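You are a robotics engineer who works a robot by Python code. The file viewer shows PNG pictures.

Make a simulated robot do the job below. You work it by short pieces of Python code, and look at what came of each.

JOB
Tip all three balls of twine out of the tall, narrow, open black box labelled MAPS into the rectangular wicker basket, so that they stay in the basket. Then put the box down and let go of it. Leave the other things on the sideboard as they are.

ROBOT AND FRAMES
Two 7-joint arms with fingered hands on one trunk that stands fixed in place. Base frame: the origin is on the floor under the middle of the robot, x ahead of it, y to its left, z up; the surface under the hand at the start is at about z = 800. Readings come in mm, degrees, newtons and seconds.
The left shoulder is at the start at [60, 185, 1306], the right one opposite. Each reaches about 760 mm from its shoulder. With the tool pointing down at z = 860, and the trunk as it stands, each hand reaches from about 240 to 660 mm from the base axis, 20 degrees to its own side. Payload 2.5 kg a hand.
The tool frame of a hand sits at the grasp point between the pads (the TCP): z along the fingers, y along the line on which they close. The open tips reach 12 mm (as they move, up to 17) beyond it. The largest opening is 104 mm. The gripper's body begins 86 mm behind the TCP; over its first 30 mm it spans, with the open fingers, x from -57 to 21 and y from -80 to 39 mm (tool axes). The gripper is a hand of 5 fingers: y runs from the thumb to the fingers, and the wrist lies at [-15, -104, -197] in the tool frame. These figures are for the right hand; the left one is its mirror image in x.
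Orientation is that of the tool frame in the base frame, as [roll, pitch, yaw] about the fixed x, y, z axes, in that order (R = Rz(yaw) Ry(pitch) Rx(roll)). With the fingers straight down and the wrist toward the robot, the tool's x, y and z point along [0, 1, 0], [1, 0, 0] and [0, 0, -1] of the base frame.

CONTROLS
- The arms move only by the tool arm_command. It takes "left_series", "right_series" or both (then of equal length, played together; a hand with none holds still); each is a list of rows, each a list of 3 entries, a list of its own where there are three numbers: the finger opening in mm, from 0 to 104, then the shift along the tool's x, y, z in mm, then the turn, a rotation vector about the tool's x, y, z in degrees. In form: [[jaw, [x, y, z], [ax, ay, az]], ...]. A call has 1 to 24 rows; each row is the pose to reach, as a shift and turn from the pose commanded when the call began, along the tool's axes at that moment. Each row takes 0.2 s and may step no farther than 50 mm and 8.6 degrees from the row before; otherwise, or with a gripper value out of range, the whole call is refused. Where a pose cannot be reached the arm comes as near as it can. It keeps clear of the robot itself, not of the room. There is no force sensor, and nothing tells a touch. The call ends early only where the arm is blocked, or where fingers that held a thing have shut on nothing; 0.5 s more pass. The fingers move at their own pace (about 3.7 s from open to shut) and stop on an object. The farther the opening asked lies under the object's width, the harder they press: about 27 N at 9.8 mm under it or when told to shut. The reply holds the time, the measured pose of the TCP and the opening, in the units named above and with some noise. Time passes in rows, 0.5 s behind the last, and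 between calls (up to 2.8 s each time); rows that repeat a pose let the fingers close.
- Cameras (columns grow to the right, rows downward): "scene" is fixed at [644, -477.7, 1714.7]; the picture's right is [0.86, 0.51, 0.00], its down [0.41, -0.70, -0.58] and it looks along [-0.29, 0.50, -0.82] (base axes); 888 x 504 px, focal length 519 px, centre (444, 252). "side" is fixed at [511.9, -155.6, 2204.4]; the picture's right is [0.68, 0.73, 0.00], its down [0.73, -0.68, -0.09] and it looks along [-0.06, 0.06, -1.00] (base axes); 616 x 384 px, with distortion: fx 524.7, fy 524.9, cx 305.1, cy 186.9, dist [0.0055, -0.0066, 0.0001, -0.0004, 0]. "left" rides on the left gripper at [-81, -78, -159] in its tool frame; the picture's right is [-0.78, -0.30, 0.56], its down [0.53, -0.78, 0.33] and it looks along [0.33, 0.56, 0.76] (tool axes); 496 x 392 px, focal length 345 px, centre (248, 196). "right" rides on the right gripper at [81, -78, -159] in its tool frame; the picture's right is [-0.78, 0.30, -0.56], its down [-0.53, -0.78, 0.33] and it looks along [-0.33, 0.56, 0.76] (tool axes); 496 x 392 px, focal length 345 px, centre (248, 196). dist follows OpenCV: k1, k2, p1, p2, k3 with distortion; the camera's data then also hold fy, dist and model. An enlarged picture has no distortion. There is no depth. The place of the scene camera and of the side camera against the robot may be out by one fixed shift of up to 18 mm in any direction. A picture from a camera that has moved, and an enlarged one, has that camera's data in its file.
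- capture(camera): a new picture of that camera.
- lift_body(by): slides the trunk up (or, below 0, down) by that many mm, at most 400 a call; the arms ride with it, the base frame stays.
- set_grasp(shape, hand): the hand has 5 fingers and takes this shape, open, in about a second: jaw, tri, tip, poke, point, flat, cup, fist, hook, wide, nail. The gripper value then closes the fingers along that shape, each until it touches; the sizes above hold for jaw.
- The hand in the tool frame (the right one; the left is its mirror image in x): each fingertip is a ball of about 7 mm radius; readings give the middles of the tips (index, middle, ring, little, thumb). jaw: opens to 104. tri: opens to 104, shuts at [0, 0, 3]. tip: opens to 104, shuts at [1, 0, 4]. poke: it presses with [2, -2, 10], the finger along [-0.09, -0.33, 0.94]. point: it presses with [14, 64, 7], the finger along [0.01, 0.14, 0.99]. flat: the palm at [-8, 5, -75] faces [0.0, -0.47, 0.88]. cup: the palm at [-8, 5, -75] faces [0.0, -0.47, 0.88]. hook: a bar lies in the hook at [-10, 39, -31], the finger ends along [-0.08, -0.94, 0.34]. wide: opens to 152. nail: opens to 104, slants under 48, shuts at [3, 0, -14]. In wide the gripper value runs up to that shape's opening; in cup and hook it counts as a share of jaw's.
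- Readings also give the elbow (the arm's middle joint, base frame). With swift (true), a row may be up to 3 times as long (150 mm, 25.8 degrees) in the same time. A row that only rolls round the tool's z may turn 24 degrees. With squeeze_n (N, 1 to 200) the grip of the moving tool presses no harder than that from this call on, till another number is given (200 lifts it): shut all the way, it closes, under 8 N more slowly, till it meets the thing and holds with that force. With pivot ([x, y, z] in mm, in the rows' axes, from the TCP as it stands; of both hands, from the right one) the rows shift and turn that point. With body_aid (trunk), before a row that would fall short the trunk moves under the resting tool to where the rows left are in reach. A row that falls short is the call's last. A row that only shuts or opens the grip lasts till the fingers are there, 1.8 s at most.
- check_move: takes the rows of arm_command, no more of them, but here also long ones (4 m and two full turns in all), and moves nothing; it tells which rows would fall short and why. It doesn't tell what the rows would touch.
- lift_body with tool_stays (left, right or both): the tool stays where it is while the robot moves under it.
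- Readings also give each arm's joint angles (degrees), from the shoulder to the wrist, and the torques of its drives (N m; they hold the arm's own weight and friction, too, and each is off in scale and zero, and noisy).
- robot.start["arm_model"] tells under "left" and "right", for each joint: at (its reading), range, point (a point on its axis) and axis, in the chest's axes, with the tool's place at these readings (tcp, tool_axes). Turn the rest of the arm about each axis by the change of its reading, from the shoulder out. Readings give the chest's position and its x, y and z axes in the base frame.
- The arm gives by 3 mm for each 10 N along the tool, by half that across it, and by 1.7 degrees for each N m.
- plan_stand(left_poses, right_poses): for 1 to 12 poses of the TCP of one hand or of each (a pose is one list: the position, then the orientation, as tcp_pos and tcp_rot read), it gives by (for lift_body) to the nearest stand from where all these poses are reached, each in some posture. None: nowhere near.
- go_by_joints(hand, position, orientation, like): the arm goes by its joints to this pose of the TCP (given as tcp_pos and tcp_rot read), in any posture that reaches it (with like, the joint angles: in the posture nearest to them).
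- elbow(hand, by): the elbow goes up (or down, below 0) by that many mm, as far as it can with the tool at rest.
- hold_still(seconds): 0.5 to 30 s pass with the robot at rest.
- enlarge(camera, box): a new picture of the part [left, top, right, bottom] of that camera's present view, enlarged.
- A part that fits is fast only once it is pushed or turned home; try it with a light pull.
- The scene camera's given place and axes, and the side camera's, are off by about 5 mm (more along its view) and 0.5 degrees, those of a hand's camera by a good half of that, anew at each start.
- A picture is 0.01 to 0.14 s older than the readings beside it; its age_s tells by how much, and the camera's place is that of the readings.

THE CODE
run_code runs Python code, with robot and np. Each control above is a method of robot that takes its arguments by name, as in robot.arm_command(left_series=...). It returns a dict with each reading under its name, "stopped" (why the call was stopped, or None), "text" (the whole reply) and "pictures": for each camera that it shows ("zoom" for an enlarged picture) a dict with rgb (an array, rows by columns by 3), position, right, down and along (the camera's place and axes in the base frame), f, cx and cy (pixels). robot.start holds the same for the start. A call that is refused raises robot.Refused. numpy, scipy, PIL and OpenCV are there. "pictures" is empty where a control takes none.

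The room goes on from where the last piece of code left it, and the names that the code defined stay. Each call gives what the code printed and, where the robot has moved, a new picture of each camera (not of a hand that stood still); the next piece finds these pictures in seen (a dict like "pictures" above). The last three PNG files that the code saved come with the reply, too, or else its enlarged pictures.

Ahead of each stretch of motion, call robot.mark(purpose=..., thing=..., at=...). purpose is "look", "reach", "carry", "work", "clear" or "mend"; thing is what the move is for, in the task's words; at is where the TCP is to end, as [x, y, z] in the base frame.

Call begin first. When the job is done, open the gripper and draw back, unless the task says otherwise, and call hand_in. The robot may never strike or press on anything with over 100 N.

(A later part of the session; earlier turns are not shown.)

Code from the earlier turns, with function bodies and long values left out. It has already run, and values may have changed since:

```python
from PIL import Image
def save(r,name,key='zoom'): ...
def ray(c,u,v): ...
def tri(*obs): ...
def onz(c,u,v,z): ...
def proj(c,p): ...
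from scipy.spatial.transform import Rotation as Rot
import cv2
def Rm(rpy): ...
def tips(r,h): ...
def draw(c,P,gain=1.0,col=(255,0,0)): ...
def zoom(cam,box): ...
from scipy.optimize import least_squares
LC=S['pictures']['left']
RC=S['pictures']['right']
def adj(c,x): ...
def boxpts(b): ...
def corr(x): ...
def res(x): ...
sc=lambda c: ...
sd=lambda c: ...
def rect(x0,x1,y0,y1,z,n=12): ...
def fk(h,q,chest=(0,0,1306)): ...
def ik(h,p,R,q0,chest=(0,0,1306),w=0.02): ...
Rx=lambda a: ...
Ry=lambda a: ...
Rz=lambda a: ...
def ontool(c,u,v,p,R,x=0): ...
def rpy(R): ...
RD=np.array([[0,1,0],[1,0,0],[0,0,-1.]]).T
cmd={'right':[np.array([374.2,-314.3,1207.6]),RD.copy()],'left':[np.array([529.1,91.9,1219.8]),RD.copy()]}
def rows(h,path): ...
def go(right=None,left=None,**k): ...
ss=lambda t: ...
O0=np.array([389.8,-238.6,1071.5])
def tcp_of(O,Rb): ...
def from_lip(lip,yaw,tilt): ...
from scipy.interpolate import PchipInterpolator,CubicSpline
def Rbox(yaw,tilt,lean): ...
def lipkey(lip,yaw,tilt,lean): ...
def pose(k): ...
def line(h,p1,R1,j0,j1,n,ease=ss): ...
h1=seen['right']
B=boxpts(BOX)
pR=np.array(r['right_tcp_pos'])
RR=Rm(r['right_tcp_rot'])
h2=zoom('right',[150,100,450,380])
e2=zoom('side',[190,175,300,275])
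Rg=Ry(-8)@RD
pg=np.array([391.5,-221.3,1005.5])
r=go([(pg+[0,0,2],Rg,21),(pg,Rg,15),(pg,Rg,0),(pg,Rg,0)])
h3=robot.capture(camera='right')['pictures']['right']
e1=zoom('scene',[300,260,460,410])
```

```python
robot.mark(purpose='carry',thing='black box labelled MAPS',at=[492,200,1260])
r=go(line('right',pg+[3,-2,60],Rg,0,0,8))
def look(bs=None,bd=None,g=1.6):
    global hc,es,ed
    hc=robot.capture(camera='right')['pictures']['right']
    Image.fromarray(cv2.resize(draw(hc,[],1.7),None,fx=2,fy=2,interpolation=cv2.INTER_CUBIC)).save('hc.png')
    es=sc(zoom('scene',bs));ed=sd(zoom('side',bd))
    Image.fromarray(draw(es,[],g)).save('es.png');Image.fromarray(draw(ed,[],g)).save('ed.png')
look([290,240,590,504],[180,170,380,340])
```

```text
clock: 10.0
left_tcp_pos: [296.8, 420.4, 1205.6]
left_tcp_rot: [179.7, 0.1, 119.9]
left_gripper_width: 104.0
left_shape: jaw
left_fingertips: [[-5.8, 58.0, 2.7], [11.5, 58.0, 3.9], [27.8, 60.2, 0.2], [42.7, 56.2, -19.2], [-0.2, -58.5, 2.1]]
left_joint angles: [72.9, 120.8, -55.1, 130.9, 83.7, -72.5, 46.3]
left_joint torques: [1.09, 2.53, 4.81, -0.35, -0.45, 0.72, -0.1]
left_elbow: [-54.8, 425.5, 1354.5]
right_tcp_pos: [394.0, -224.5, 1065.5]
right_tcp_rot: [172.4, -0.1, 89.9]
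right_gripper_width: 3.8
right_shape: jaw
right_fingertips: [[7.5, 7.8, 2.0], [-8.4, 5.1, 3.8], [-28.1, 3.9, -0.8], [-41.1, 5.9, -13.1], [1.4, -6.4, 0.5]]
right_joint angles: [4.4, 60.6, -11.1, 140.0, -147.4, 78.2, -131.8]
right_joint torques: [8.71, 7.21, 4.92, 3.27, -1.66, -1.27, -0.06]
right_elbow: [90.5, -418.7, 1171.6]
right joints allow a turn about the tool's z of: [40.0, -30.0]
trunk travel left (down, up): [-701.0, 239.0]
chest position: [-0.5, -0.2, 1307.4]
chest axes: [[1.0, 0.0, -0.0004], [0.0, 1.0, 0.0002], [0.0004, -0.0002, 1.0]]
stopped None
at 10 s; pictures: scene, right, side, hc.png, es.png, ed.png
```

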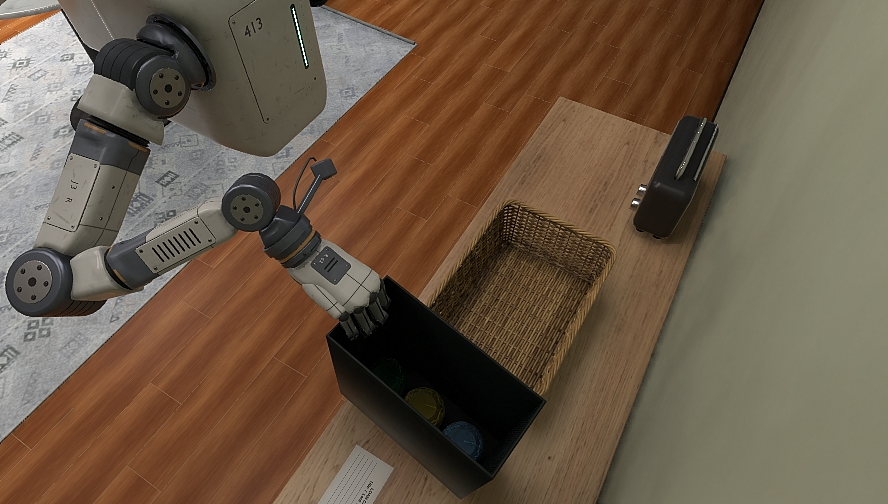

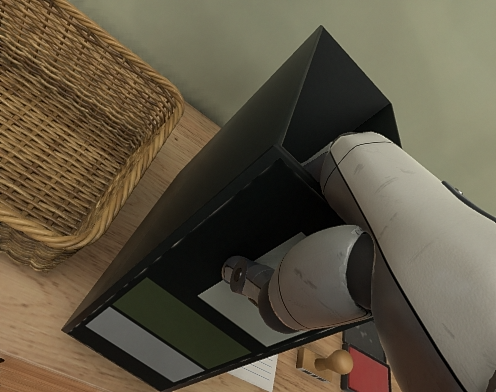

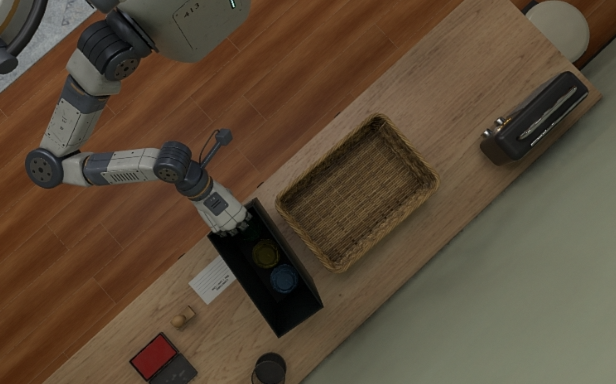

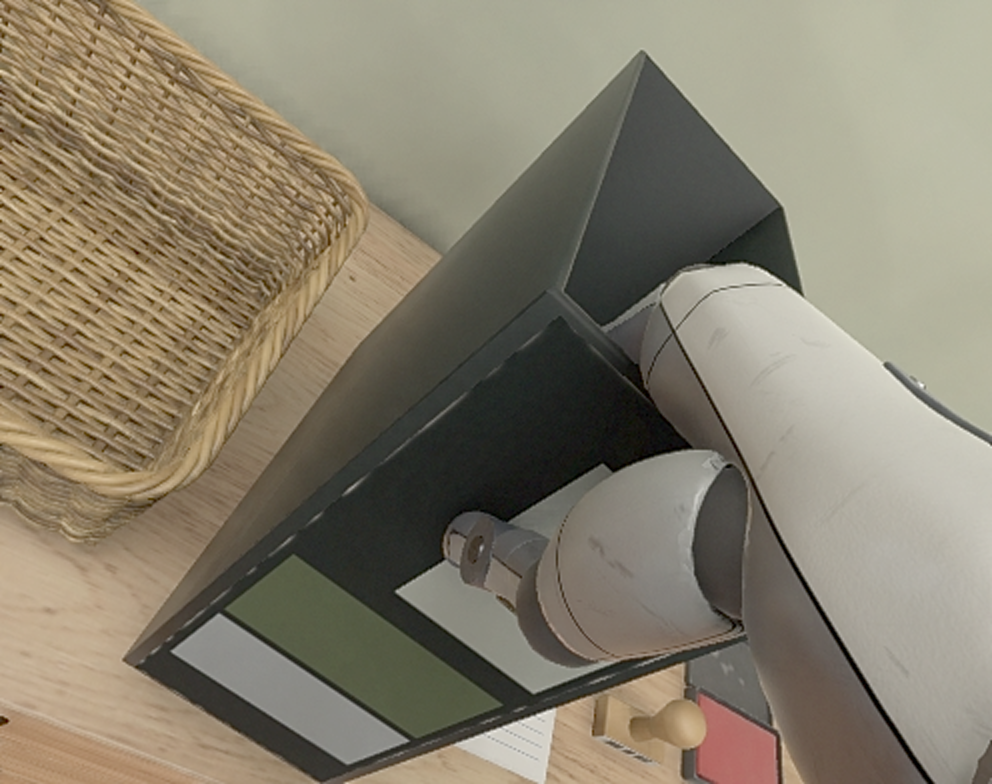

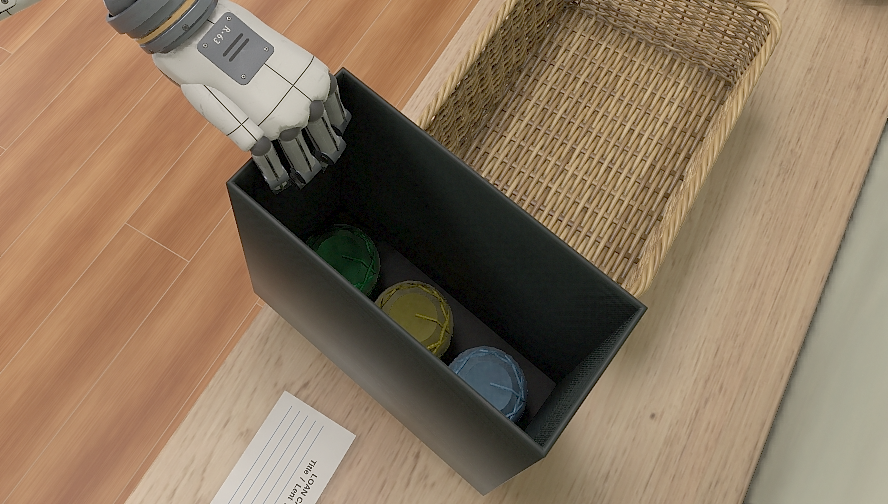

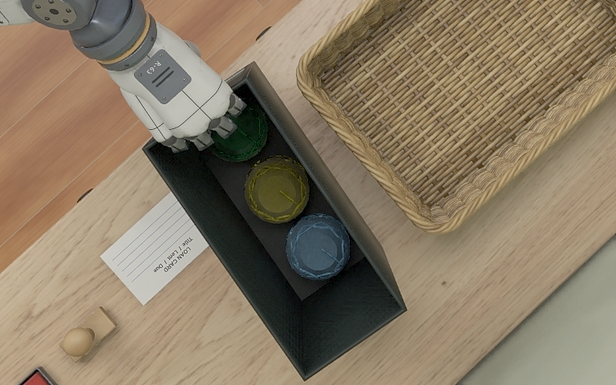

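```python
BL,BW,BH=257,111,270
BP={k+s:np.array([x,y,z]) for k,(x,y) in dict(A=(0,BW/2),B=(0,-BW/2),C=(BL,-BW/2),D=(BL,BW/2)).items() for s,z in(('',0),('b',-BH))}
corn=np.array(list(BP.values()));cen=np.array([BL/2,0,-BH/2])
def fitbox(obs,O,Rb,r):
    def f(x):
        R=Rot.from_rotvec(x[3:]).as_matrix()@Rb
        return np.concatenate([proj(c,O+x[:3]+R@BP[k])-[u,v] for c,k,u,v in obs])
    s=least_squares(f,np.zeros(6),x_scale=[1,1,1,.01,.01,.01]);O=O+s.x[:3];Rb=Rot.from_rotvec(s.x[3:]).as_matrix()@Rb
    print('res',s.fun.round(1));print('O',O.round(1),'yaw,lean,tilt',Rot.from_matrix(Rb).as_euler('ZXY',degrees=True).round(1))
    print({k:(O+Rb@v).round().tolist() for k,v in BP.items()})
    p=np.array(r['right_tcp_pos']);R=Rm(r['right_tcp_rot'])
    print('tcp in box',(Rb.T@(p-O)).round(1),'box in hand',Rot.from_matrix(RD@R.T@Rb).as_euler('ZXY',degrees=True).round(1))
    return O,Rb
O1,Rb1=fitbox([(es,'A',343,67),(es,'B',226,183),(es,'C',545,456),(es,'D',648,308),(es,'Cb',483,495),(es,'Bb',253,290),(ed,'A',254,61),(ed,'B',141,148),(ed,'C',304,381),(ed,'D',407,310),(hc,'A',555/2,290/2),(hc,'D',643/2,50/2),(hc,'C',783/2,206/2),(hc,'Ab',122/2,659/2)],O0+[0,0,60],np.eye(3),r)
```

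```text
res [-0.5 -0.8  1.2 -2.9  0.3 -2.2 -1.1 -1.   0.2 -0.7  1.2  0.7 -7.7 16.3  2.1 -1.   0.2 -1.4 -1.9 -0.1 -3.3 -1.7  1.   0.2  1.4  1.  -0.4  1.6]
O [ 397.8 -240.  1131.2] yaw,lean,tilt [-8.5  0.6  7.9]
{'A': [406.0, -185.0, 1132.0], 'Ab': [370.0, -177.0, 864.0], 'B': [390.0, -295.0, 1131.0], 'Bb': [353.0, -287.0, 863.0], 'C': [641.0, -332.0, 1095.0], 'Cb': [605.0, -324.0, 828.0], 'D': [658.0, -223.0, 1097.0], 'Db': [622.0, -214.0, 829.0]}
tcp in box [  3.   14.1 -66.1] box in hand [-8.4 -0.6 15.4]
at 10 s; pictures: none, as the robot has not moved
```

```python
O1,Rb1=fitbox([(es,'A',343,67),(es,'B',226,183),(es,'C',545,456),(es,'D',648,308),(es,'Cb',483,495),(es,'Bb',253,290),(ed,'Ab',254,61),(ed,'B',141,148),(ed,'C',304,381),(ed,'D',407,310),(hc,'A',555/2,290/2),(hc,'D',643/2,50/2),(hc,'C',783/2,206/2),(hc,'Ab',122/2,659/2)],O0+[0,0,60],np.eye(3),r)
rim=rect(415,648,-155,178,928,20)
Image.fromarray(np.vstack([np.hstack([draw(h1,rim,1.5),draw(h3,rim,1.5)]),np.hstack([draw(RC,rim,1.5),draw(LC,rim,1.5)])])).save('rim.png')
# hand keys: x y z yaw tilt lean
def hp(k): return np.array(k[:3]),Rbox(*k[3:])@RD
def spline(keys,n,t=None,ease=None):
    keys=np.array(keys,float)
    if t is None:
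        d=[max(np.linalg.norm(a[:3]-b[:3])/40,np.degrees(Rot.from_matrix(hp(a)[1]@hp(b)[1].T).magnitude())/7) for a,b in zip(keys,keys[1:])];t=np.r_[0,np.cumsum(d)]
    t=np.array(t)/t[-1];f=PchipInterpolator(t,keys)
    v=np.minimum(1,np.minimum(np.arange(1,n+1),np.arange(n,0,-1))/(ease or 4));s=np.cumsum(v)/v.sum()
    return f(s)
edges=[(a,b) for a,b in(('A','B'),('B','C'),('C','D'),('D','A'),('Ab','Bb'),('Bb','Cb'),('Cb','Db'),('Db','Ab'),('A','Ab'),('B','Bb'),('C','Cb'),('D','Db'))]
EP=np.array([BP[a]+(BP[b]-BP[a])*s for a,b in edges for s in np.linspace(0,1,40)])
RIM=np.array(rect(415,648,-155,178,932,80))
def boxat(k,beta,psi):
    p,R=hp(k);Rb=R@RD.T@Rz(psi)@Ry(beta);return p-Rb@[2.5,14.5,-66.5],Rb
def clear(k,cases):
    out=[]
    for b,ps in cases:
        O,Rb=boxat(k,b,ps);P=O+EP@Rb.T;out.append([np.linalg.norm(P[:,None]-RIM[None],axis=2).min()-7,P[:,2].min(),P[:,0].min(),-P[:,0].max(),-P[:,1].max()])
    return np.abs(np.min(out,0)).round()
k0=np.r_[cmd['right'][0],0,-8,0]
keys=[k0,[408,-222,1160,0,-5,0],[428,-205,1262,-6,3,2],[455,-110,1308,-30,20,8],[478,20,1312,-62,42,11],[488,150,1305,-88,62,11]]
KP=spline(keys,24);q=np.array(r['right_joint angles'])
for k in KP:
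    cases=[(b,ps) for b in(20,15,0,-15) for ps in(-10,2) if b>=15 or k[4]+b>40]
    q,e=ik('right',*hp(k),q);print(k.round(),clear(k,cases),q.round(),round(e,1))
carry=[(*hp(k),0) for k in KP]
print(robot.check_move(right_series=rows('right',carry))['text'])
```

```text
res [-1.   0.5  0.8 -0.7  1.  -0.4 -0.9  0.1  0.8 -1.2  1.3  0.9 -1.   1.1  1.5  0.5  0.4 -0.6 -1.9  0.6 -0.2 -0.9  1.1  0.6  1.   1.4 -0.3  1.7]
O [ 398.4 -241.3 1131.3] yaw,lean,tilt [-8.4  0.8  8. ]
{'A': [406.0, -186.0, 1132.0], 'Ab': [370.0, -177.0, 865.0], 'B': [390.0, -296.0, 1130.0], 'Bb': [354.0, -287.0, 863.0], 'C': [642.0, -333.0, 1095.0], 'Cb': [606.0, -323.0, 827.0], 'D': [658.0, -223.0, 1096.0], 'Db': [622.0, -214.0, 829.0]}
tcp in box [  2.5  15.1 -66.3] box in hand [-8.3 -0.4 15.5]
[ 396. -223. 1074.    0.   -8.    0.] [ 13. 820. 339. 661. 170.] [   7.   62.  -12.  140. -146.   79. -131.] 0.0
[ 398. -223. 1092.    0.   -8.    0.] [ 13. 836. 340. 664. 170.] [  13.   63.  -13.  140. -141.   82. -130.] 0.0
[ 401. -223. 1118.    0.   -7.    0.] [ 13. 860. 341. 668. 170.] [  22.   63.  -15.  140. -135.   87. -131.] 0.0
[ 407. -222. 1152.    0.   -5.    0.] [ 12. 890. 342. 673. 169.] [  35.   61.  -18.  137. -127.   95. -132.] 0.0
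[ 413. -220. 1189.   -1.   -3.    0.] [ 12. 921. 341. 679. 166.] [  49.   57.  -21.  132. -122.  104. -133.] 0.0
[ 420. -215. 1228.   -3.   -1.    1.] [ 20. 951. 337. 685. 156.] [  63.   52.  -26.  125. -118.  113. -131.] 0.0
[ 427. -207. 1258.   -5.    2.    2.] [ 37. 971. 332. 691. 142.] [  76.   50.  -35.  117. -113.  115. -127.] 0.0
[ 433. -196. 1274.   -9.    6.    3.] [ 44. 978. 326. 698. 122.] [  86.   48.  -44.  111. -108.  115. -122.] 0.0
[ 439. -177. 1287.  -13.    9.    4.] [ 50. 982. 320. 702.  92.] [  94.   45.  -52.  104. -104.  115. -116.] 0.0
[ 445. -154. 1298.  -19.   13.    6.] [ 51. 984. 316. 704.  54.] [ 100.   41.  -58.   98. -101.  115. -109.] 0.0
[ 451. -130. 1305.  -25.   17.    7.] [ 49. 984. 314. 702.  16.] [ 104.   36.  -62.   92.  -98.  115. -102.] 0.0
[ 456. -108. 1308.  -31.   20.    8.] [ 43. 982. 314. 698.  20.] [105.  32. -64.  86. -96. 115. -96.] 0.0
[ 460.  -86. 1309.  -36.   24.    9.] [ 43. 979. 316. 692.  54.] [106.  28. -65.  82. -94. 115. -90.] 0.0
[ 465.  -65. 1310.  -41.   28.   10.] [ 47. 978. 320. 684.  88.] [106.  24. -66.  77. -92. 115. -85.] 0.0
[ 469.  -43. 1311.  -47.   32.   10.] [ 44. 978. 325. 674. 121.] [106.  21. -66.  73. -91. 114. -79.] 0.0
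[ 473.  -20. 1312.  -53.   35.   11.] [ 44. 978. 332. 663. 153.] [106.  18. -66.  70. -90. 112. -73.] 0.0
[ 476.    3. 1312.  -58.   39.   11.] [ 45. 979. 340. 651. 185.] [106.  15. -66.  67. -88. 111. -67.] 0.0
[ 479.   28. 1312.  -64.   43.   11.] [ 46. 981. 350. 646. 217.] [106.  12. -66.  65. -87. 108. -60.] 0.0
[ 481.   53. 1311.  -69.   47.   11.] [ 48. 979. 362. 631. 249.] [105.  10. -66.  63. -86. 105. -54.] 0.0
[ 484.   80. 1310.  -75.   51.   11.] [ 45. 977. 376. 616. 280.] [104.   8. -66.  63. -86. 102. -47.] 0.0
[ 486.  107. 1308.  -80.   56.   11.] [ 44. 976. 391. 606. 311.] [103.   5. -66.  63. -86.  97. -40.] 0.0
[ 487.  128. 1307.  -84.   59.   11.] [ 38. 976. 403. 603. 333.] [102.   4. -66.  63. -86.  93. -35.] 0.0
[ 488.  143. 1306.  -87.   61.   11.] [ 41. 974. 411. 601. 347.] [102.   3. -67.  64. -87.  91. -31.] 0.0
[ 488.  150. 1305.  -88.   62.   11.] [ 41. 973. 412. 601. 355.] [102.   2. -67.  64. -87.  89. -30.] 0.0
every row is in reach
right fingertips at the last pose, as now bent (base frame): [[496.0, 148.0, 1299.0], [480.0, 151.0, 1298.0], [461.0, 146.0, 1298.0], [448.0, 134.0, 1299.0], [489.0, 153.0, 1311.0]]
at 10 s; pictures: scene, side, rim.png
```

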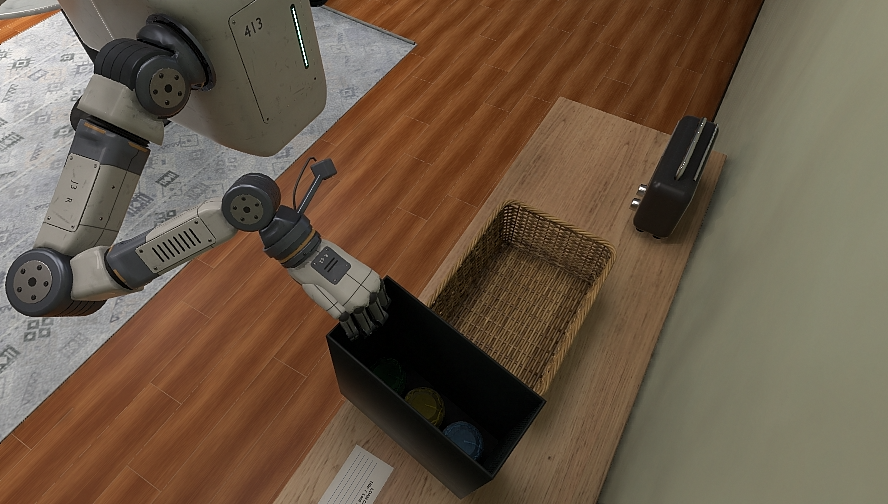

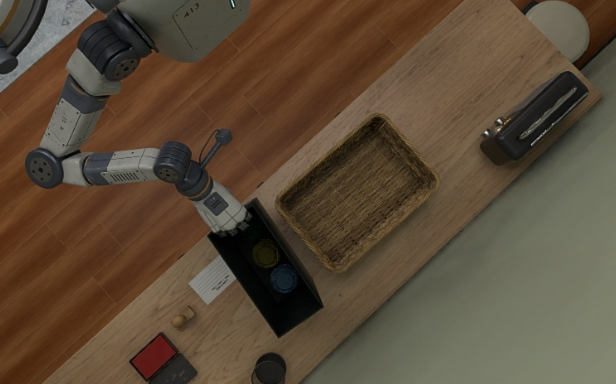

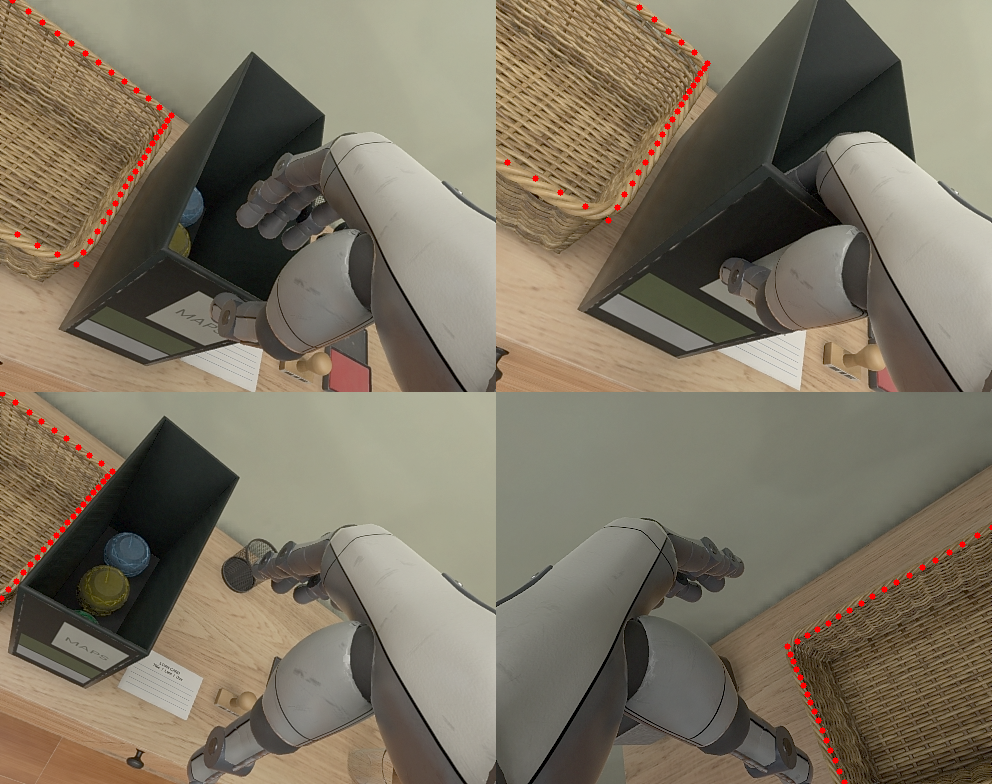

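```python
keys=[k0,[408,-228,1160,0,-5,0],[428,-208,1255,-6,3,2],[455,-110,1298,-29,20,8],[478,20,1302,-60,42,10],[488,150,1296,-86,62,10]]
KP=spline(keys,24);carry=[(*hp(k),0) for k in KP]
c=robot.check_move(right_series=rows('right',carry));print(c['text'])
if 'every row is in reach' in c['text']:
    robot.mark(purpose='carry',thing='black box labelled MAPS',at=[488,150,1296])
    r=go(carry)
    look([400,50,720,330],[260,60,500,290])
```

```text
every row is in reach
right fingertips at the last pose, as now bent (base frame): [[496.0, 148.0, 1290.0], [480.0, 150.0, 1289.0], [461.0, 145.0, 1289.0], [449.0, 133.0, 1291.0], [489.0, 153.0, 1302.0]]
clock: 15.3
left_tcp_pos: [295.3, 420.8, 1204.5]
left_tcp_rot: [179.7, 0.1, 119.9]
left_gripper_width: 104.0
left_shape: jaw
left_fingertips: [[-5.8, 58.0, 2.7], [11.5, 58.0, 3.9], [27.8, 60.2, 0.2], [42.7, 56.2, -19.2], [-0.2, -58.5, 2.1]]
left_joint angles: [73.0, 120.7, -54.8, 130.7, 83.9, -72.8, 46.1]
left_joint torques: [1.08, 3.21, 5.19, -0.77, -0.39, 0.66, -0.19]
left_elbow: [-55.1, 424.0, 1354.0]
right_tcp_pos: [487.3, 150.0, 1296.4]
right_tcp_rot: [-118.3, -10.0, 3.8]
right_gripper_width: 4.9
right_shape: jaw
right_fingertips: [[2.2, 5.9, 0.2], [-10.2, 5.3, 3.0], [-26.5, 2.4, -1.5], [-42.3, 7.2, -12.9], [-1.5, -7.1, 1.2]]
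right_joint angles: [107.9, 4.3, -79.8, 62.9, -73.7, 81.9, -33.5]
right_joint torques: [18.15, 2.54, 5.04, -1.29, 0.35, -1.01, -0.01]
right_elbow: [314.8, -185.5, 1390.8]
right joints allow a turn about the tool's z of: [40.0, -210.0]
trunk travel left (down, up): [-701.0, 239.0]
chest position: [-0.2, 0.2, 1304.9]
chest axes: [[1.0, 0.0, -0.0003], [0.0, 1.0, -0.0001], [0.0003, 0.0001, 1.0]]
stopped None
at 15 s; pictures: scene, right, side, hc.png, es.png, ed.png
```

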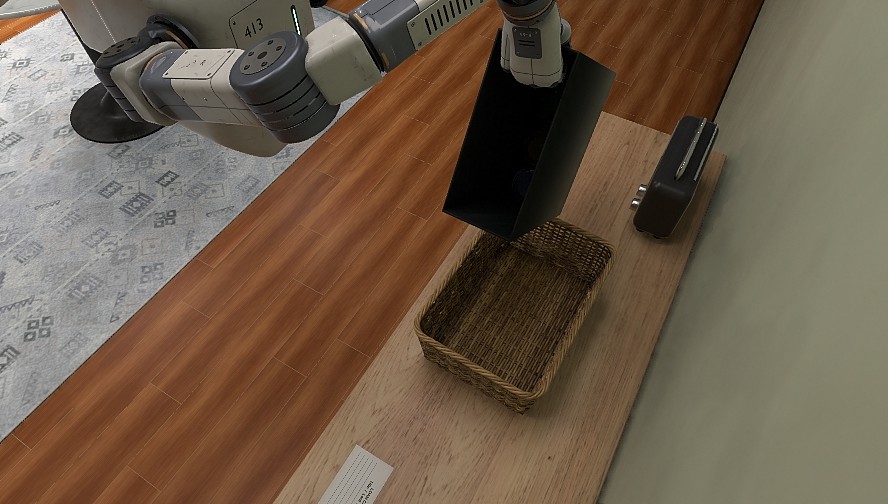

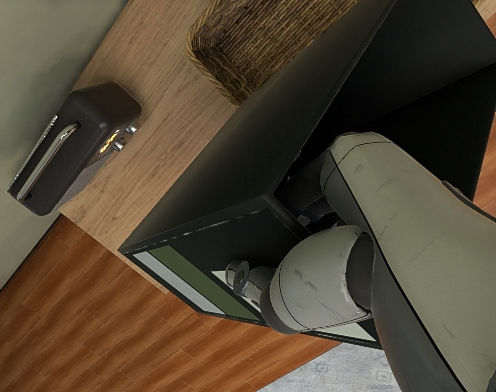

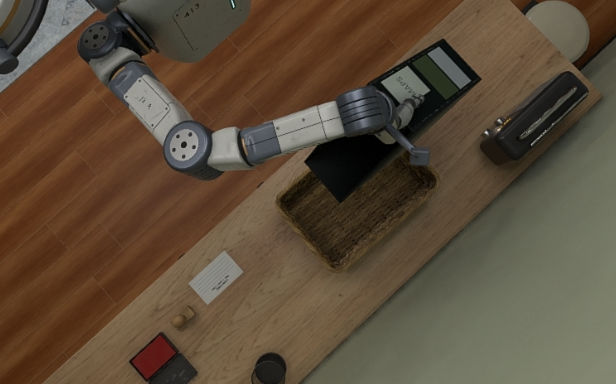

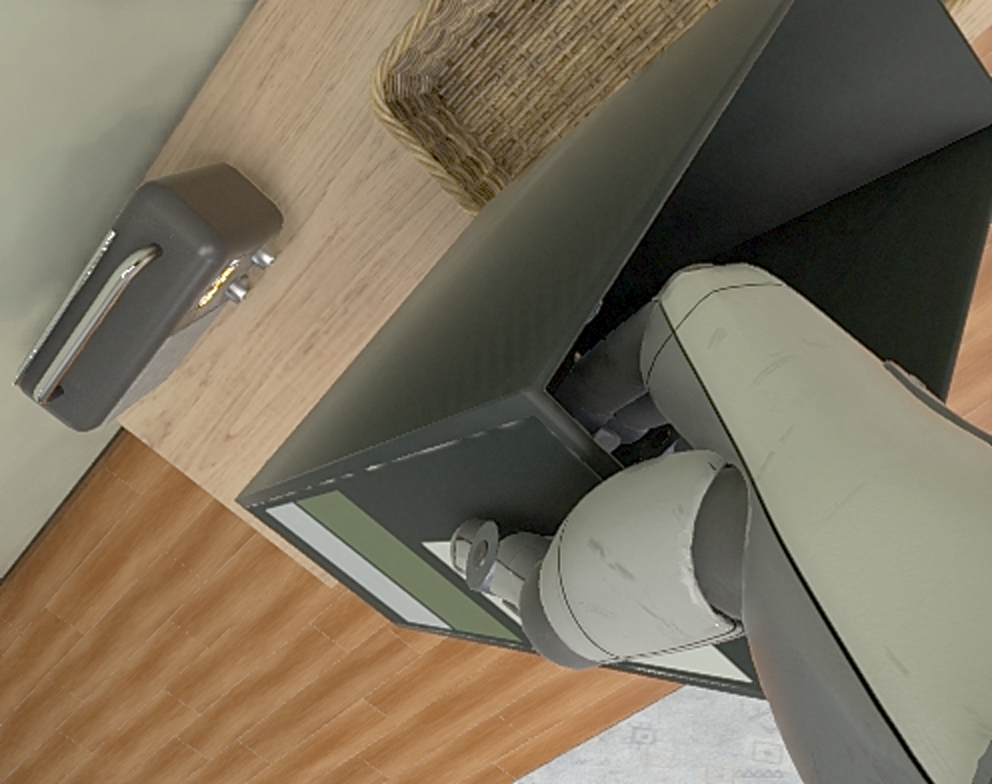

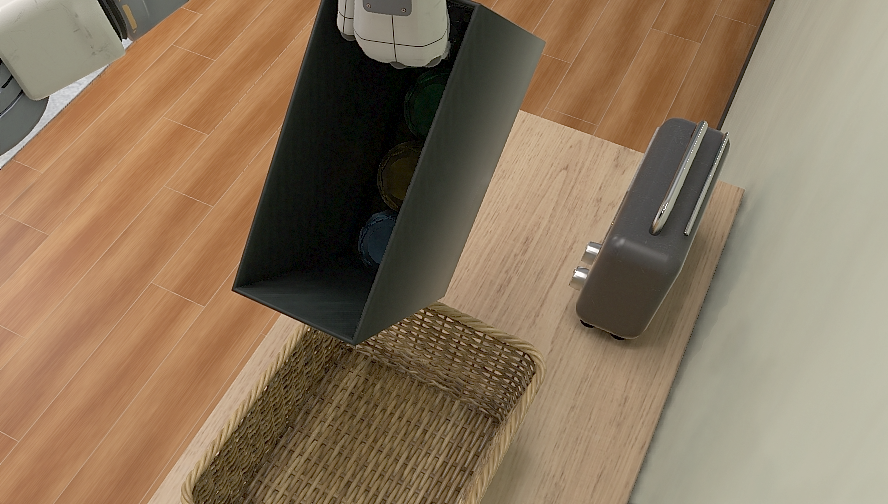

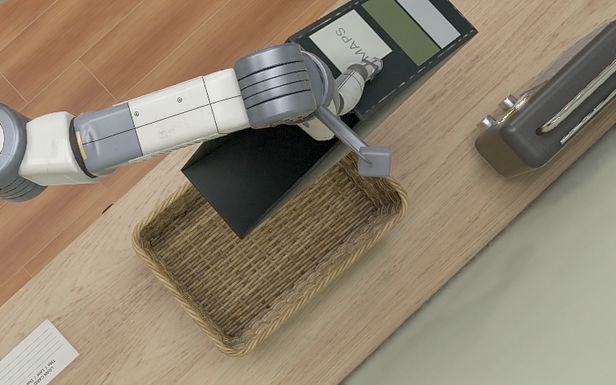

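```python
O2,Rb2=fitbox([(es,'A',478,3),(es,'C',232,290),(es,'D',355,345),(es,'Ab',545,41),(es,'Db',444,296),(ed,'Ab',478,32),(ed,'C',180,170),(ed,'D',241,239),(hc,'A',532/2,388/2),(hc,'Ab',235/2,499/2),(hc,'Bb',400/2,628/2)],*boxat(KP[-1],0,0),r)
```

```text
res [ 0.3  0.6  0.1  1.1 -1.4  0.7 -0.8 -0.1 -0.2 -0.4 -1.1  1.2  0.5  1.3 -1.3  0.5 -0.6  0.9 -0.8  1.9 -2.1 -0.1]
O [ 463.6   98.9 1336.6] yaw,lean,tilt [-92.2   2.9  54.1]
{'A': [519.0, 97.0, 1339.0], 'Ab': [535.0, 315.0, 1181.0], 'B': [408.0, 101.0, 1334.0], 'Bb': [425.0, 319.0, 1176.0], 'C': [413.0, -50.0, 1126.0], 'Cb': [429.0, 168.0, 968.0], 'D': [524.0, -54.0, 1132.0], 'Db': [540.0, 164.0, 973.0]}
tcp in box [  2.9  19.7 -66.3] box in hand [-9.   1.9 -8.2]
at 15 s; pictures: none, as the robot has not moved
```

```python
def handkey(lip,yaw,tilt,lean,inh,tb=(2.9,19.7,-66.3)):
    Rb=Rbox(yaw,tilt,lean);O=np.array(lip)-Rb@[BL,0,0]
    Rh=Rb@Rot.from_euler('ZXY',inh,degrees=True).as_matrix().T
    e=Rot.from_matrix(Rh).as_euler('ZXY',degrees=True)
    return np.r_[O+Rb@np.array(tb),e[0],e[2],e[1]]
def boxat(k,beta,psi,le=1.9,tb=(2.9,19.7,-66.3)):
    p,R=hp(k);Rb=R@RD.T@Rz(psi)@Rx(le)@Ry(beta);return p-Rb@np.array(tb),Rb
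kA=KP[-1].copy()
keys=[kA,handkey([495,20,1055],-92,68,5,(-9,1.9,-13)),handkey([516,85,985],-93,85,7,(-9,1.9,-15))]
more=[handkey([518,95,955],-93,t,7,(-9,1.9,-15)) for t in (100,115,130,140)]
KP2=spline(keys,14);q=np.array(r['right_joint angles'])
for k in list(KP2)+more:
    cases=[(b,ps) for b in(-8,-15,-20) for ps in(-14,-3)]
    q,e=ik('right',*hp(k),q);print(k.round(),clear(k,cases),clear(k,[(-15,-9)])[0],q.round(),round(e,1),fk('right',q)[2][5].round())
print(robot.check_move(right_series=rows('right',[(*hp(k),0) for k in list(KP2)+more]))['text'])
```

```text
[ 489.  152. 1295.  -86.   63.   10.] [ 24. 962. 394. 572. 326.] 30.0 [107.   5. -80.  63. -74.  81. -34.] 0.0 [ 450.   21. 1472.]
[ 490.  156. 1292.  -86.   65.   11.] [ 23. 959. 396. 575. 333.] 29.0 [106.   5. -80.  64. -74.  79. -34.] 0.0 [ 451.   20. 1465.]
[ 492.  161. 1288.  -87.   67.   11.] [ 18. 955. 400. 579. 343.] 21.0 [104.   6. -79.  66. -75.  76. -34.] 0.0 [ 453.   17. 1455.]
[ 495.  167. 1283.  -87.   71.   12.] [ 14. 949. 405. 585. 354.] 21.0 [102.   7. -79.  68. -75.  72. -34.] 0.0 [ 455.   14. 1441.]
[ 498.  172. 1278.  -88.   74.   12.] [ 10. 944. 410. 590. 364.] 30.0 [100.   8. -79.  70. -76.  68. -34.] 0.0 [ 456.   10. 1426.]
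[ 500.  175. 1272.  -88.   77.   13.] [ 18. 940. 414. 595. 371.] 36.0 [ 97.  10. -78.  72. -77.  64. -35.] 0.0 [ 458.    4. 1410.]
[ 502.  177. 1266.  -89.   81.   14.] [ 24. 937. 418. 599. 376.] 40.0 [ 95.  11. -78.  74. -77.  60. -36.] 0.0 [ 460.   -3. 1394.]
[ 504.  177. 1261.  -89.   84.   14.] [ 27. 935. 422. 603. 378.] 42.0 [ 92.  13. -77.  76. -78.  56. -37.] 0.0 [ 461.  -10. 1377.]
[ 505.  176. 1255.  -90.   88.   15.] [ 29. 934. 424. 607. 380.] 42.0 [ 89.  14. -77.  77. -78.  52. -39.] 0.0 [ 463.  -17. 1359.]
[ 507.  176. 1249.  -91.   91.   15.] [ 30. 934. 426. 611. 382.] 40.0 [ 86.  15. -76.  78. -78.  49. -41.] 0.0 [ 464.  -23. 1341.]
[ 508.  175. 1242.  -91.   95.   16.] [ 29. 935. 427. 615. 383.] 38.0 [ 82.  16. -75.  79. -78.  45. -44.] 0.0 [ 465.  -29. 1323.]
[ 509.  175. 1238.  -92.   97.   16.] [ 27. 937. 428. 617. 383.] 35.0 [ 80.  17. -74.  79. -77.  43. -46.] 0.0 [ 466.  -33. 1309.]
[ 510.  174. 1235.  -92.   99.   16.] [ 26. 938. 429. 619. 385.] 33.0 [ 78.  17. -73.  79. -77.  42. -48.] 0.0 [ 466.  -36. 1299.]
[ 510.  174. 1233.  -93.  100.   16.] [ 25. 939. 429. 619. 389.] 31.0 [ 77.  17. -73.  80. -76.  41. -49.] 0.0 [ 467.  -37. 1294.]
[ 507.  117. 1217.  -95.  116.   16.] [ 18. 945. 428. 614. 390.] 23.0 [ 58.  24. -58.  82. -63.  42. -75.] 0.0 [ 470. -104. 1222.]
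[ 504.   48. 1214.  -97.  131.   15.] [ 25. 943. 422. 605. 361.] 41.0 [ 43.  25. -41.  77. -48.  53. -97.] 0.0 [ 474. -167. 1161.]
[ 503.  -17. 1193.  -99.  146.   14.] [ 23. 939. 414. 597. 315.] 44.0 [  37.   20.  -31.   62.  -36.   72. -113.] 0.0 [ 481. -212. 1086.]
[ 504.  -56. 1170. -101.  156.   12.] [ 23. 936. 411. 596. 277.] 44.0 [  39.   15.  -28.   42.  -31.   89. -122.] 0.0 [ 487. -231. 1031.]
every row is in reach
right fingertips at the last pose, as now bent (base frame): [[507.0, -51.0, 1170.0], [495.0, -49.0, 1169.0], [478.0, -50.0, 1163.0], [466.0, -49.0, 1147.0], [500.0, -62.0, 1175.0]]
at 15 s; pictures: scene, side
```

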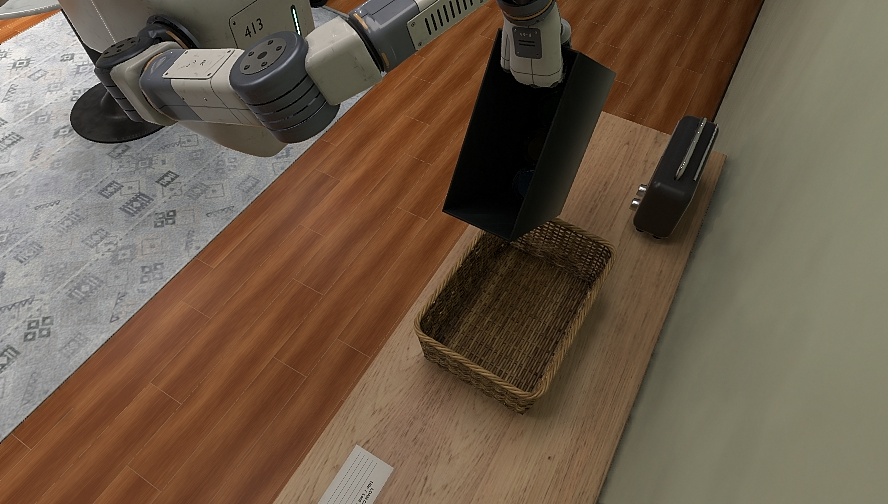

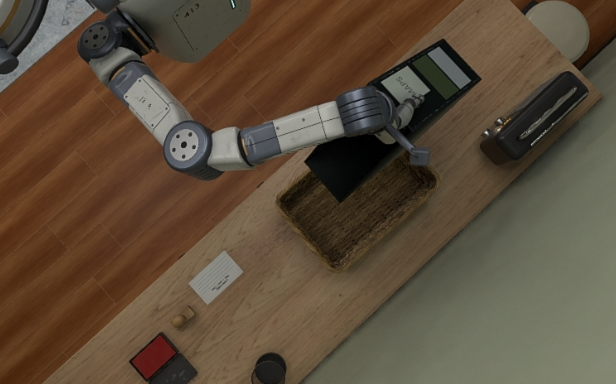

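```python
keys=[kA,handkey([495,20,1068],-92,68,5,(-9,1.9,-13)),handkey([516,75,1003],-93,82,7,(-9,1.9,-15))]
KP2=spline(keys,13)
robot.mark(purpose='work',thing='tip the balls of twine out of the box into the wicker basket',at=[504,20,1205])
r=go([(*hp(k),0) for k in KP2])
look([400,20,720,330],[270,20,540,280])
```

```text
clock: 18.9
left_tcp_pos: [295.3, 420.9, 1204.5]
left_tcp_rot: [179.8, 0.1, 119.9]
left_gripper_width: 104.0
left_shape: jaw
left_fingertips: [[-5.8, 58.0, 2.7], [11.5, 58.0, 3.9], [27.8, 60.2, 0.2], [42.7, 56.2, -19.2], [-0.2, -58.5, 2.1]]
left_joint angles: [73.0, 120.7, -54.8, 130.7, 83.9, -72.8, 46.1]
left_joint torques: [0.84, 2.69, 4.96, -0.23, -0.44, 0.66, -0.17]
left_elbow: [-55.1, 424.0, 1354.0]
right_tcp_pos: [511.3, 175.0, 1246.1]
right_tcp_rot: [-83.3, -16.2, -2.3]
right_gripper_width: 3.7
right_shape: jaw
right_fingertips: [[1.9, 8.4, 2.9], [-10.9, 7.0, 3.4], [-26.2, 3.6, -0.4], [-42.3, 7.2, -12.9], [-1.5, -7.1, 1.2]]
right_joint angles: [80.9, 16.4, -73.5, 79.1, -78.7, 44.3, -44.3]
right_joint torques: [18.79, -1.55, 6.56, 1.52, 0.97, -2.03, 0.06]
right_elbow: [322.7, -243.0, 1271.3]
right joints allow a turn about the tool's z of: [50.0, -160.0]
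trunk travel left (down, up): [-701.0, 239.0]
chest position: [-0.1, 0.3, 1304.9]
chest axes: [[1.0, 0.0, -0.0004], [0.0, 1.0, -0.0002], [0.0004, 0.0002, 1.0]]
stopped None
at 19 s; pictures: scene, right, side, hc.png, es.png, ed.png
```

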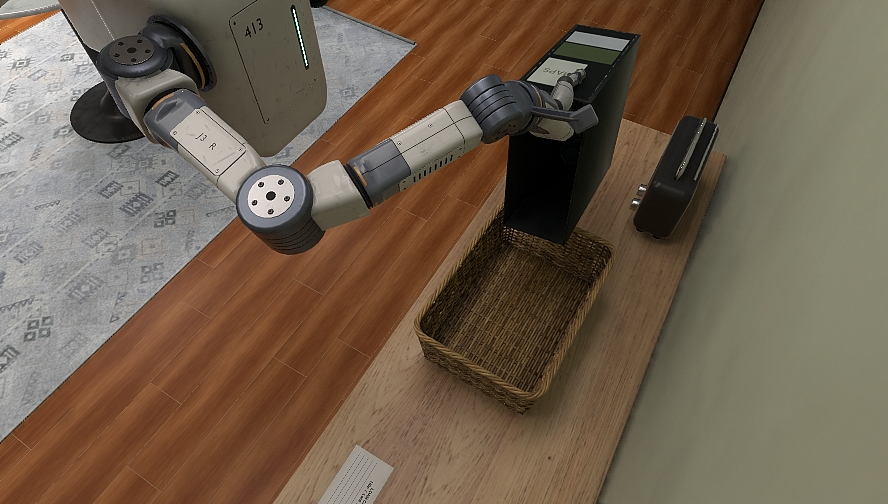

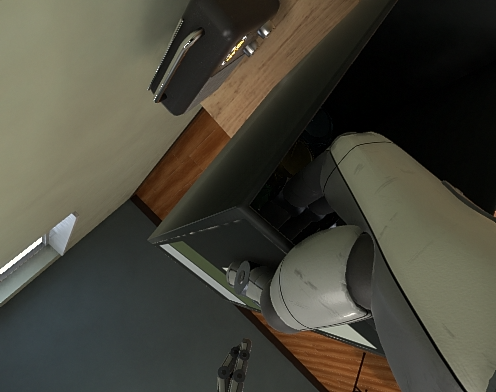

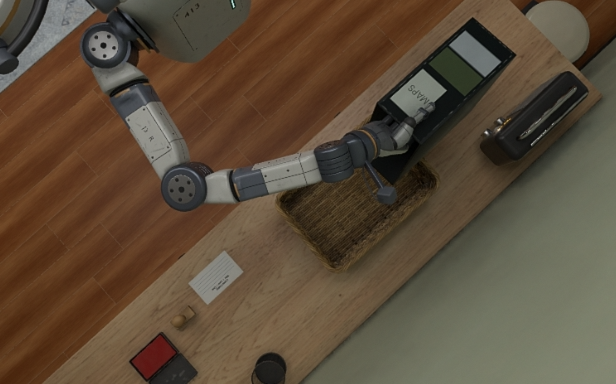

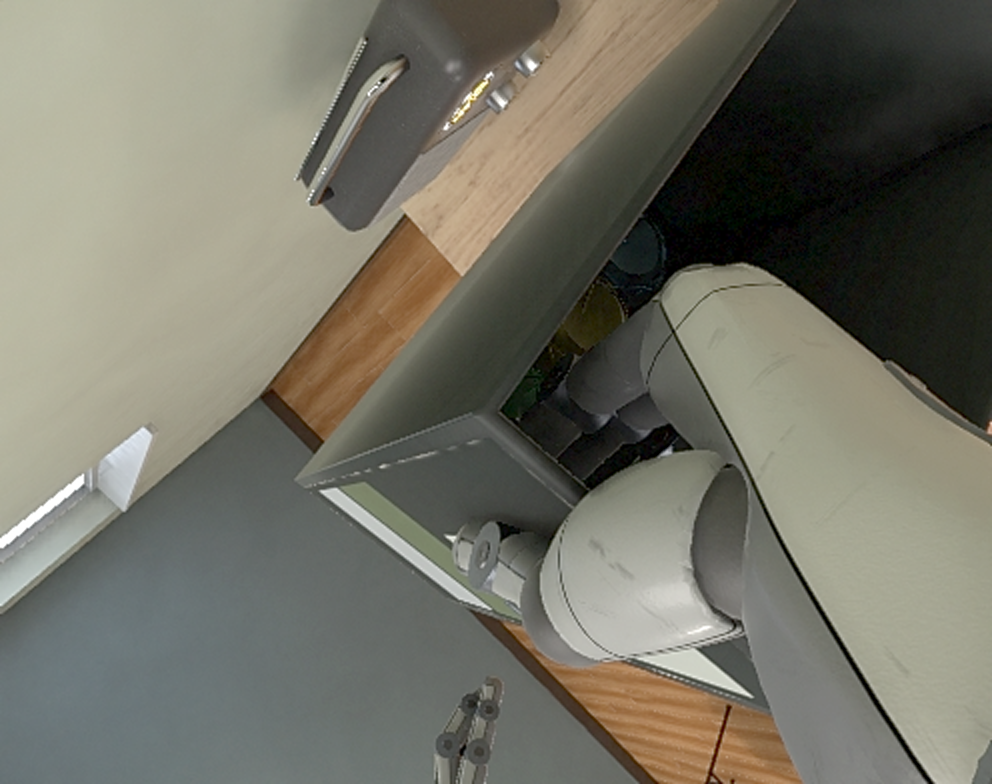

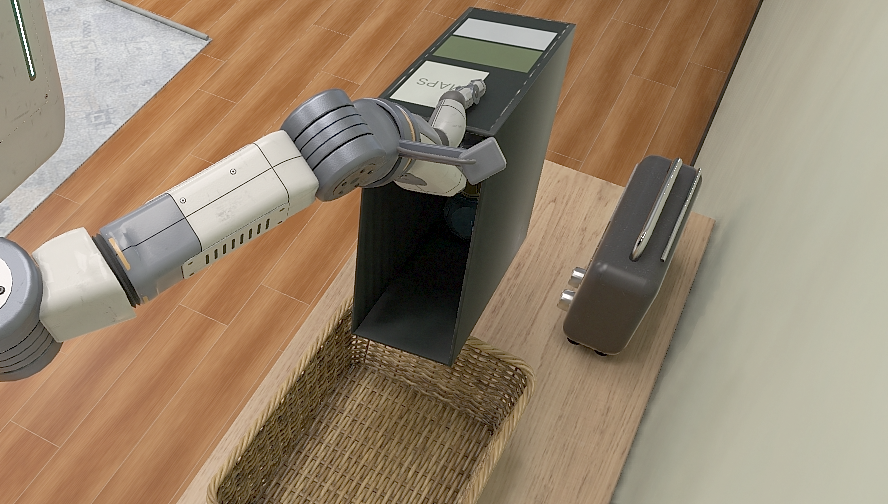

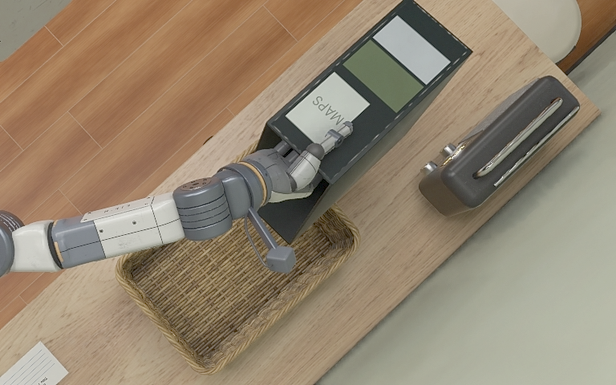

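```python
O3,Rb3=fitbox([(es,'A',494,135),(es,'C',351,334),(es,'D',451,366),(es,'Ab',576,24),(es,'Bb',471,7),(es,'Db',527,234),(ed,'Ab',473,52),(ed,'B',266,124),(ed,'A',331,184),(ed,'D',291,245),(hc,'A',477/2,411/2),(hc,'Ab',295/2,481/2)],*boxat(KP2[-1],-15,-9),r)
```

```text
res [-2.   0.7  1.5 -0.4 -0.3 -0.1 -0.9 -0.1 -0.4  0.  -0.5  1.5 -1.2 -0.3  0.2 -1.4 -0.  -0.3 -0.6 -0.4 -1.  -0.7 -2.3  0.3]
O [ 490.1  114.2 1253.2] yaw,lean,tilt [-88.9   7.2  80.8]
{'A': [545.0, 115.0, 1260.0], 'Ab': [545.0, 382.0, 1217.0], 'B': [435.0, 113.0, 1246.0], 'Bb': [435.0, 380.0, 1203.0], 'C': [468.0, 72.0, 995.0], 'Cb': [468.0, 339.0, 952.0], 'D': [578.0, 75.0, 1008.0], 'Db': [578.0, 341.0, 965.0]}
tcp in box [  0.   21.4 -61.1] box in hand [ -9.3  -2.4 -15.4]
at 19 s; pictures: none, as the robot has not moved
```

```python
inh=(-9.3,-2.4,-15.4);tb=(0.5,21.4,-61.5)
kB=KP2[-1].copy()
keys=[kB]+[handkey([524,y,z],-90,t,7,inh,tb) for t,y,z in((92,92,968),(103,96,955),(114,94,950),(125,88,947))]
KP3=spline(keys,22,ease=3);q=np.array(r['right_joint angles'])
for k in KP3[::3]:
    q,e=ik('right',*hp(k),q);O,Rb=boxat(k,-16,-9.3,-2.4,tb);P=O+EP@Rb.T
    print(k.round(),round(np.linalg.norm(P[:,None]-RIM[None],axis=2).min()-7),q.round(),round(e,1))
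pour=[(*hp(k),0) for k in KP3]
c=robot.check_move(right_series=rows('right',pour));print(c['text'])
if 'every row is in reach' in c['text']:
    robot.mark(purpose='work',thing='tip the balls of twine out of the box into the wicker basket',at=KP3[-1][:3].round().tolist())
    r=go(pour)
    look([380,0,720,420],[260,20,560,290])
```

```text
[ 512.  175. 1244.  -92.   98.   16.] 37 [ 80.  17. -73.  79. -78.  44. -46.] 0.0
[ 513.  159. 1233.  -94.  104.   16.] 29 [ 73.  20. -70.  81. -75.  40. -53.] 0.0
[ 514.  136. 1225.  -96.  111.   15.] 24 [ 65.  22. -64.  82. -69.  39. -63.] 0.0
[ 513.  108. 1221.  -96.  117.   14.] 26 [ 57.  24. -56.  81. -62.  42. -75.] 0.0
[ 513.   78. 1216.  -97.  124.   13.] 30 [ 50.  25. -49.  79. -54.  47. -86.] 0.0
[ 514.   46. 1210.  -98.  131.   13.] 37 [ 44.  24. -42.  75. -48.  54. -95.] 0.0
[ 514.   13. 1201.  -99.  137.   12.] 45 [  41.   23.  -37.   69.  -42.   62. -103.] 0.0
[ 515.   -9. 1193.  -99.  142.   11.] 48 [  39.   22.  -34.   63.  -38.   68. -108.] 0.0
every row is in reach
right fingertips at the last pose, as now bent (base frame): [[520.0, -2.0, 1191.0], [506.0, 1.0, 1191.0], [490.0, -3.0, 1187.0], [477.0, -6.0, 1172.0], [512.0, -13.0, 1200.0]]
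clock: 23.8
left_tcp_pos: [295.2, 420.8, 1204.6]
left_tcp_rot: [179.7, 0.1, 119.9]
left_gripper_width: 104.0
left_shape: jaw
left_fingertips: [[-5.8, 58.0, 2.7], [11.5, 58.0, 3.9], [27.8, 60.2, 0.2], [42.7, 56.2, -19.2], [-0.2, -58.5, 2.1]]
left_joint angles: [73.0, 120.8, -54.8, 130.7, 83.9, -72.8, 46.1]
left_joint torques: [1.07, 2.6, 4.86, -0.75, -0.43, 0.67, -0.12]
left_elbow: [-55.1, 424.0, 1354.0]
right_tcp_pos: [515.1, -8.1, 1194.5]
right_tcp_rot: [-38.4, -11.2, -8.7]
right_gripper_width: 3.7
right_shape: jaw
right_fingertips: [[2.1, 7.8, 1.8], [-11.9, 5.8, 4.7], [-28.6, 2.8, 0.7], [-42.3, 7.2, -12.9], [0.4, -5.8, 2.0]]
right_joint angles: [39.1, 22.3, -34.0, 63.7, -38.0, 67.5, -107.2]
right_joint torques: [15.66, 0.03, 3.47, 5.52, 2.12, 0.18, 0.05]
right_elbow: [233.7, -273.4, 1118.7]
right joints allow a turn about the tool's z of: [30.0, -60.0]
trunk travel left (down, up): [-701.0, 239.0]
chest position: [-0.3, 0.2, 1304.9]
chest axes: [[1.0, 0.0, -0.0002], [0.0, 1.0, -0.0001], [0.0002, 0.0001, 1.0]]
stopped None
at 24 s; pictures: scene, right, side, hc.png, es.png, ed.png
```

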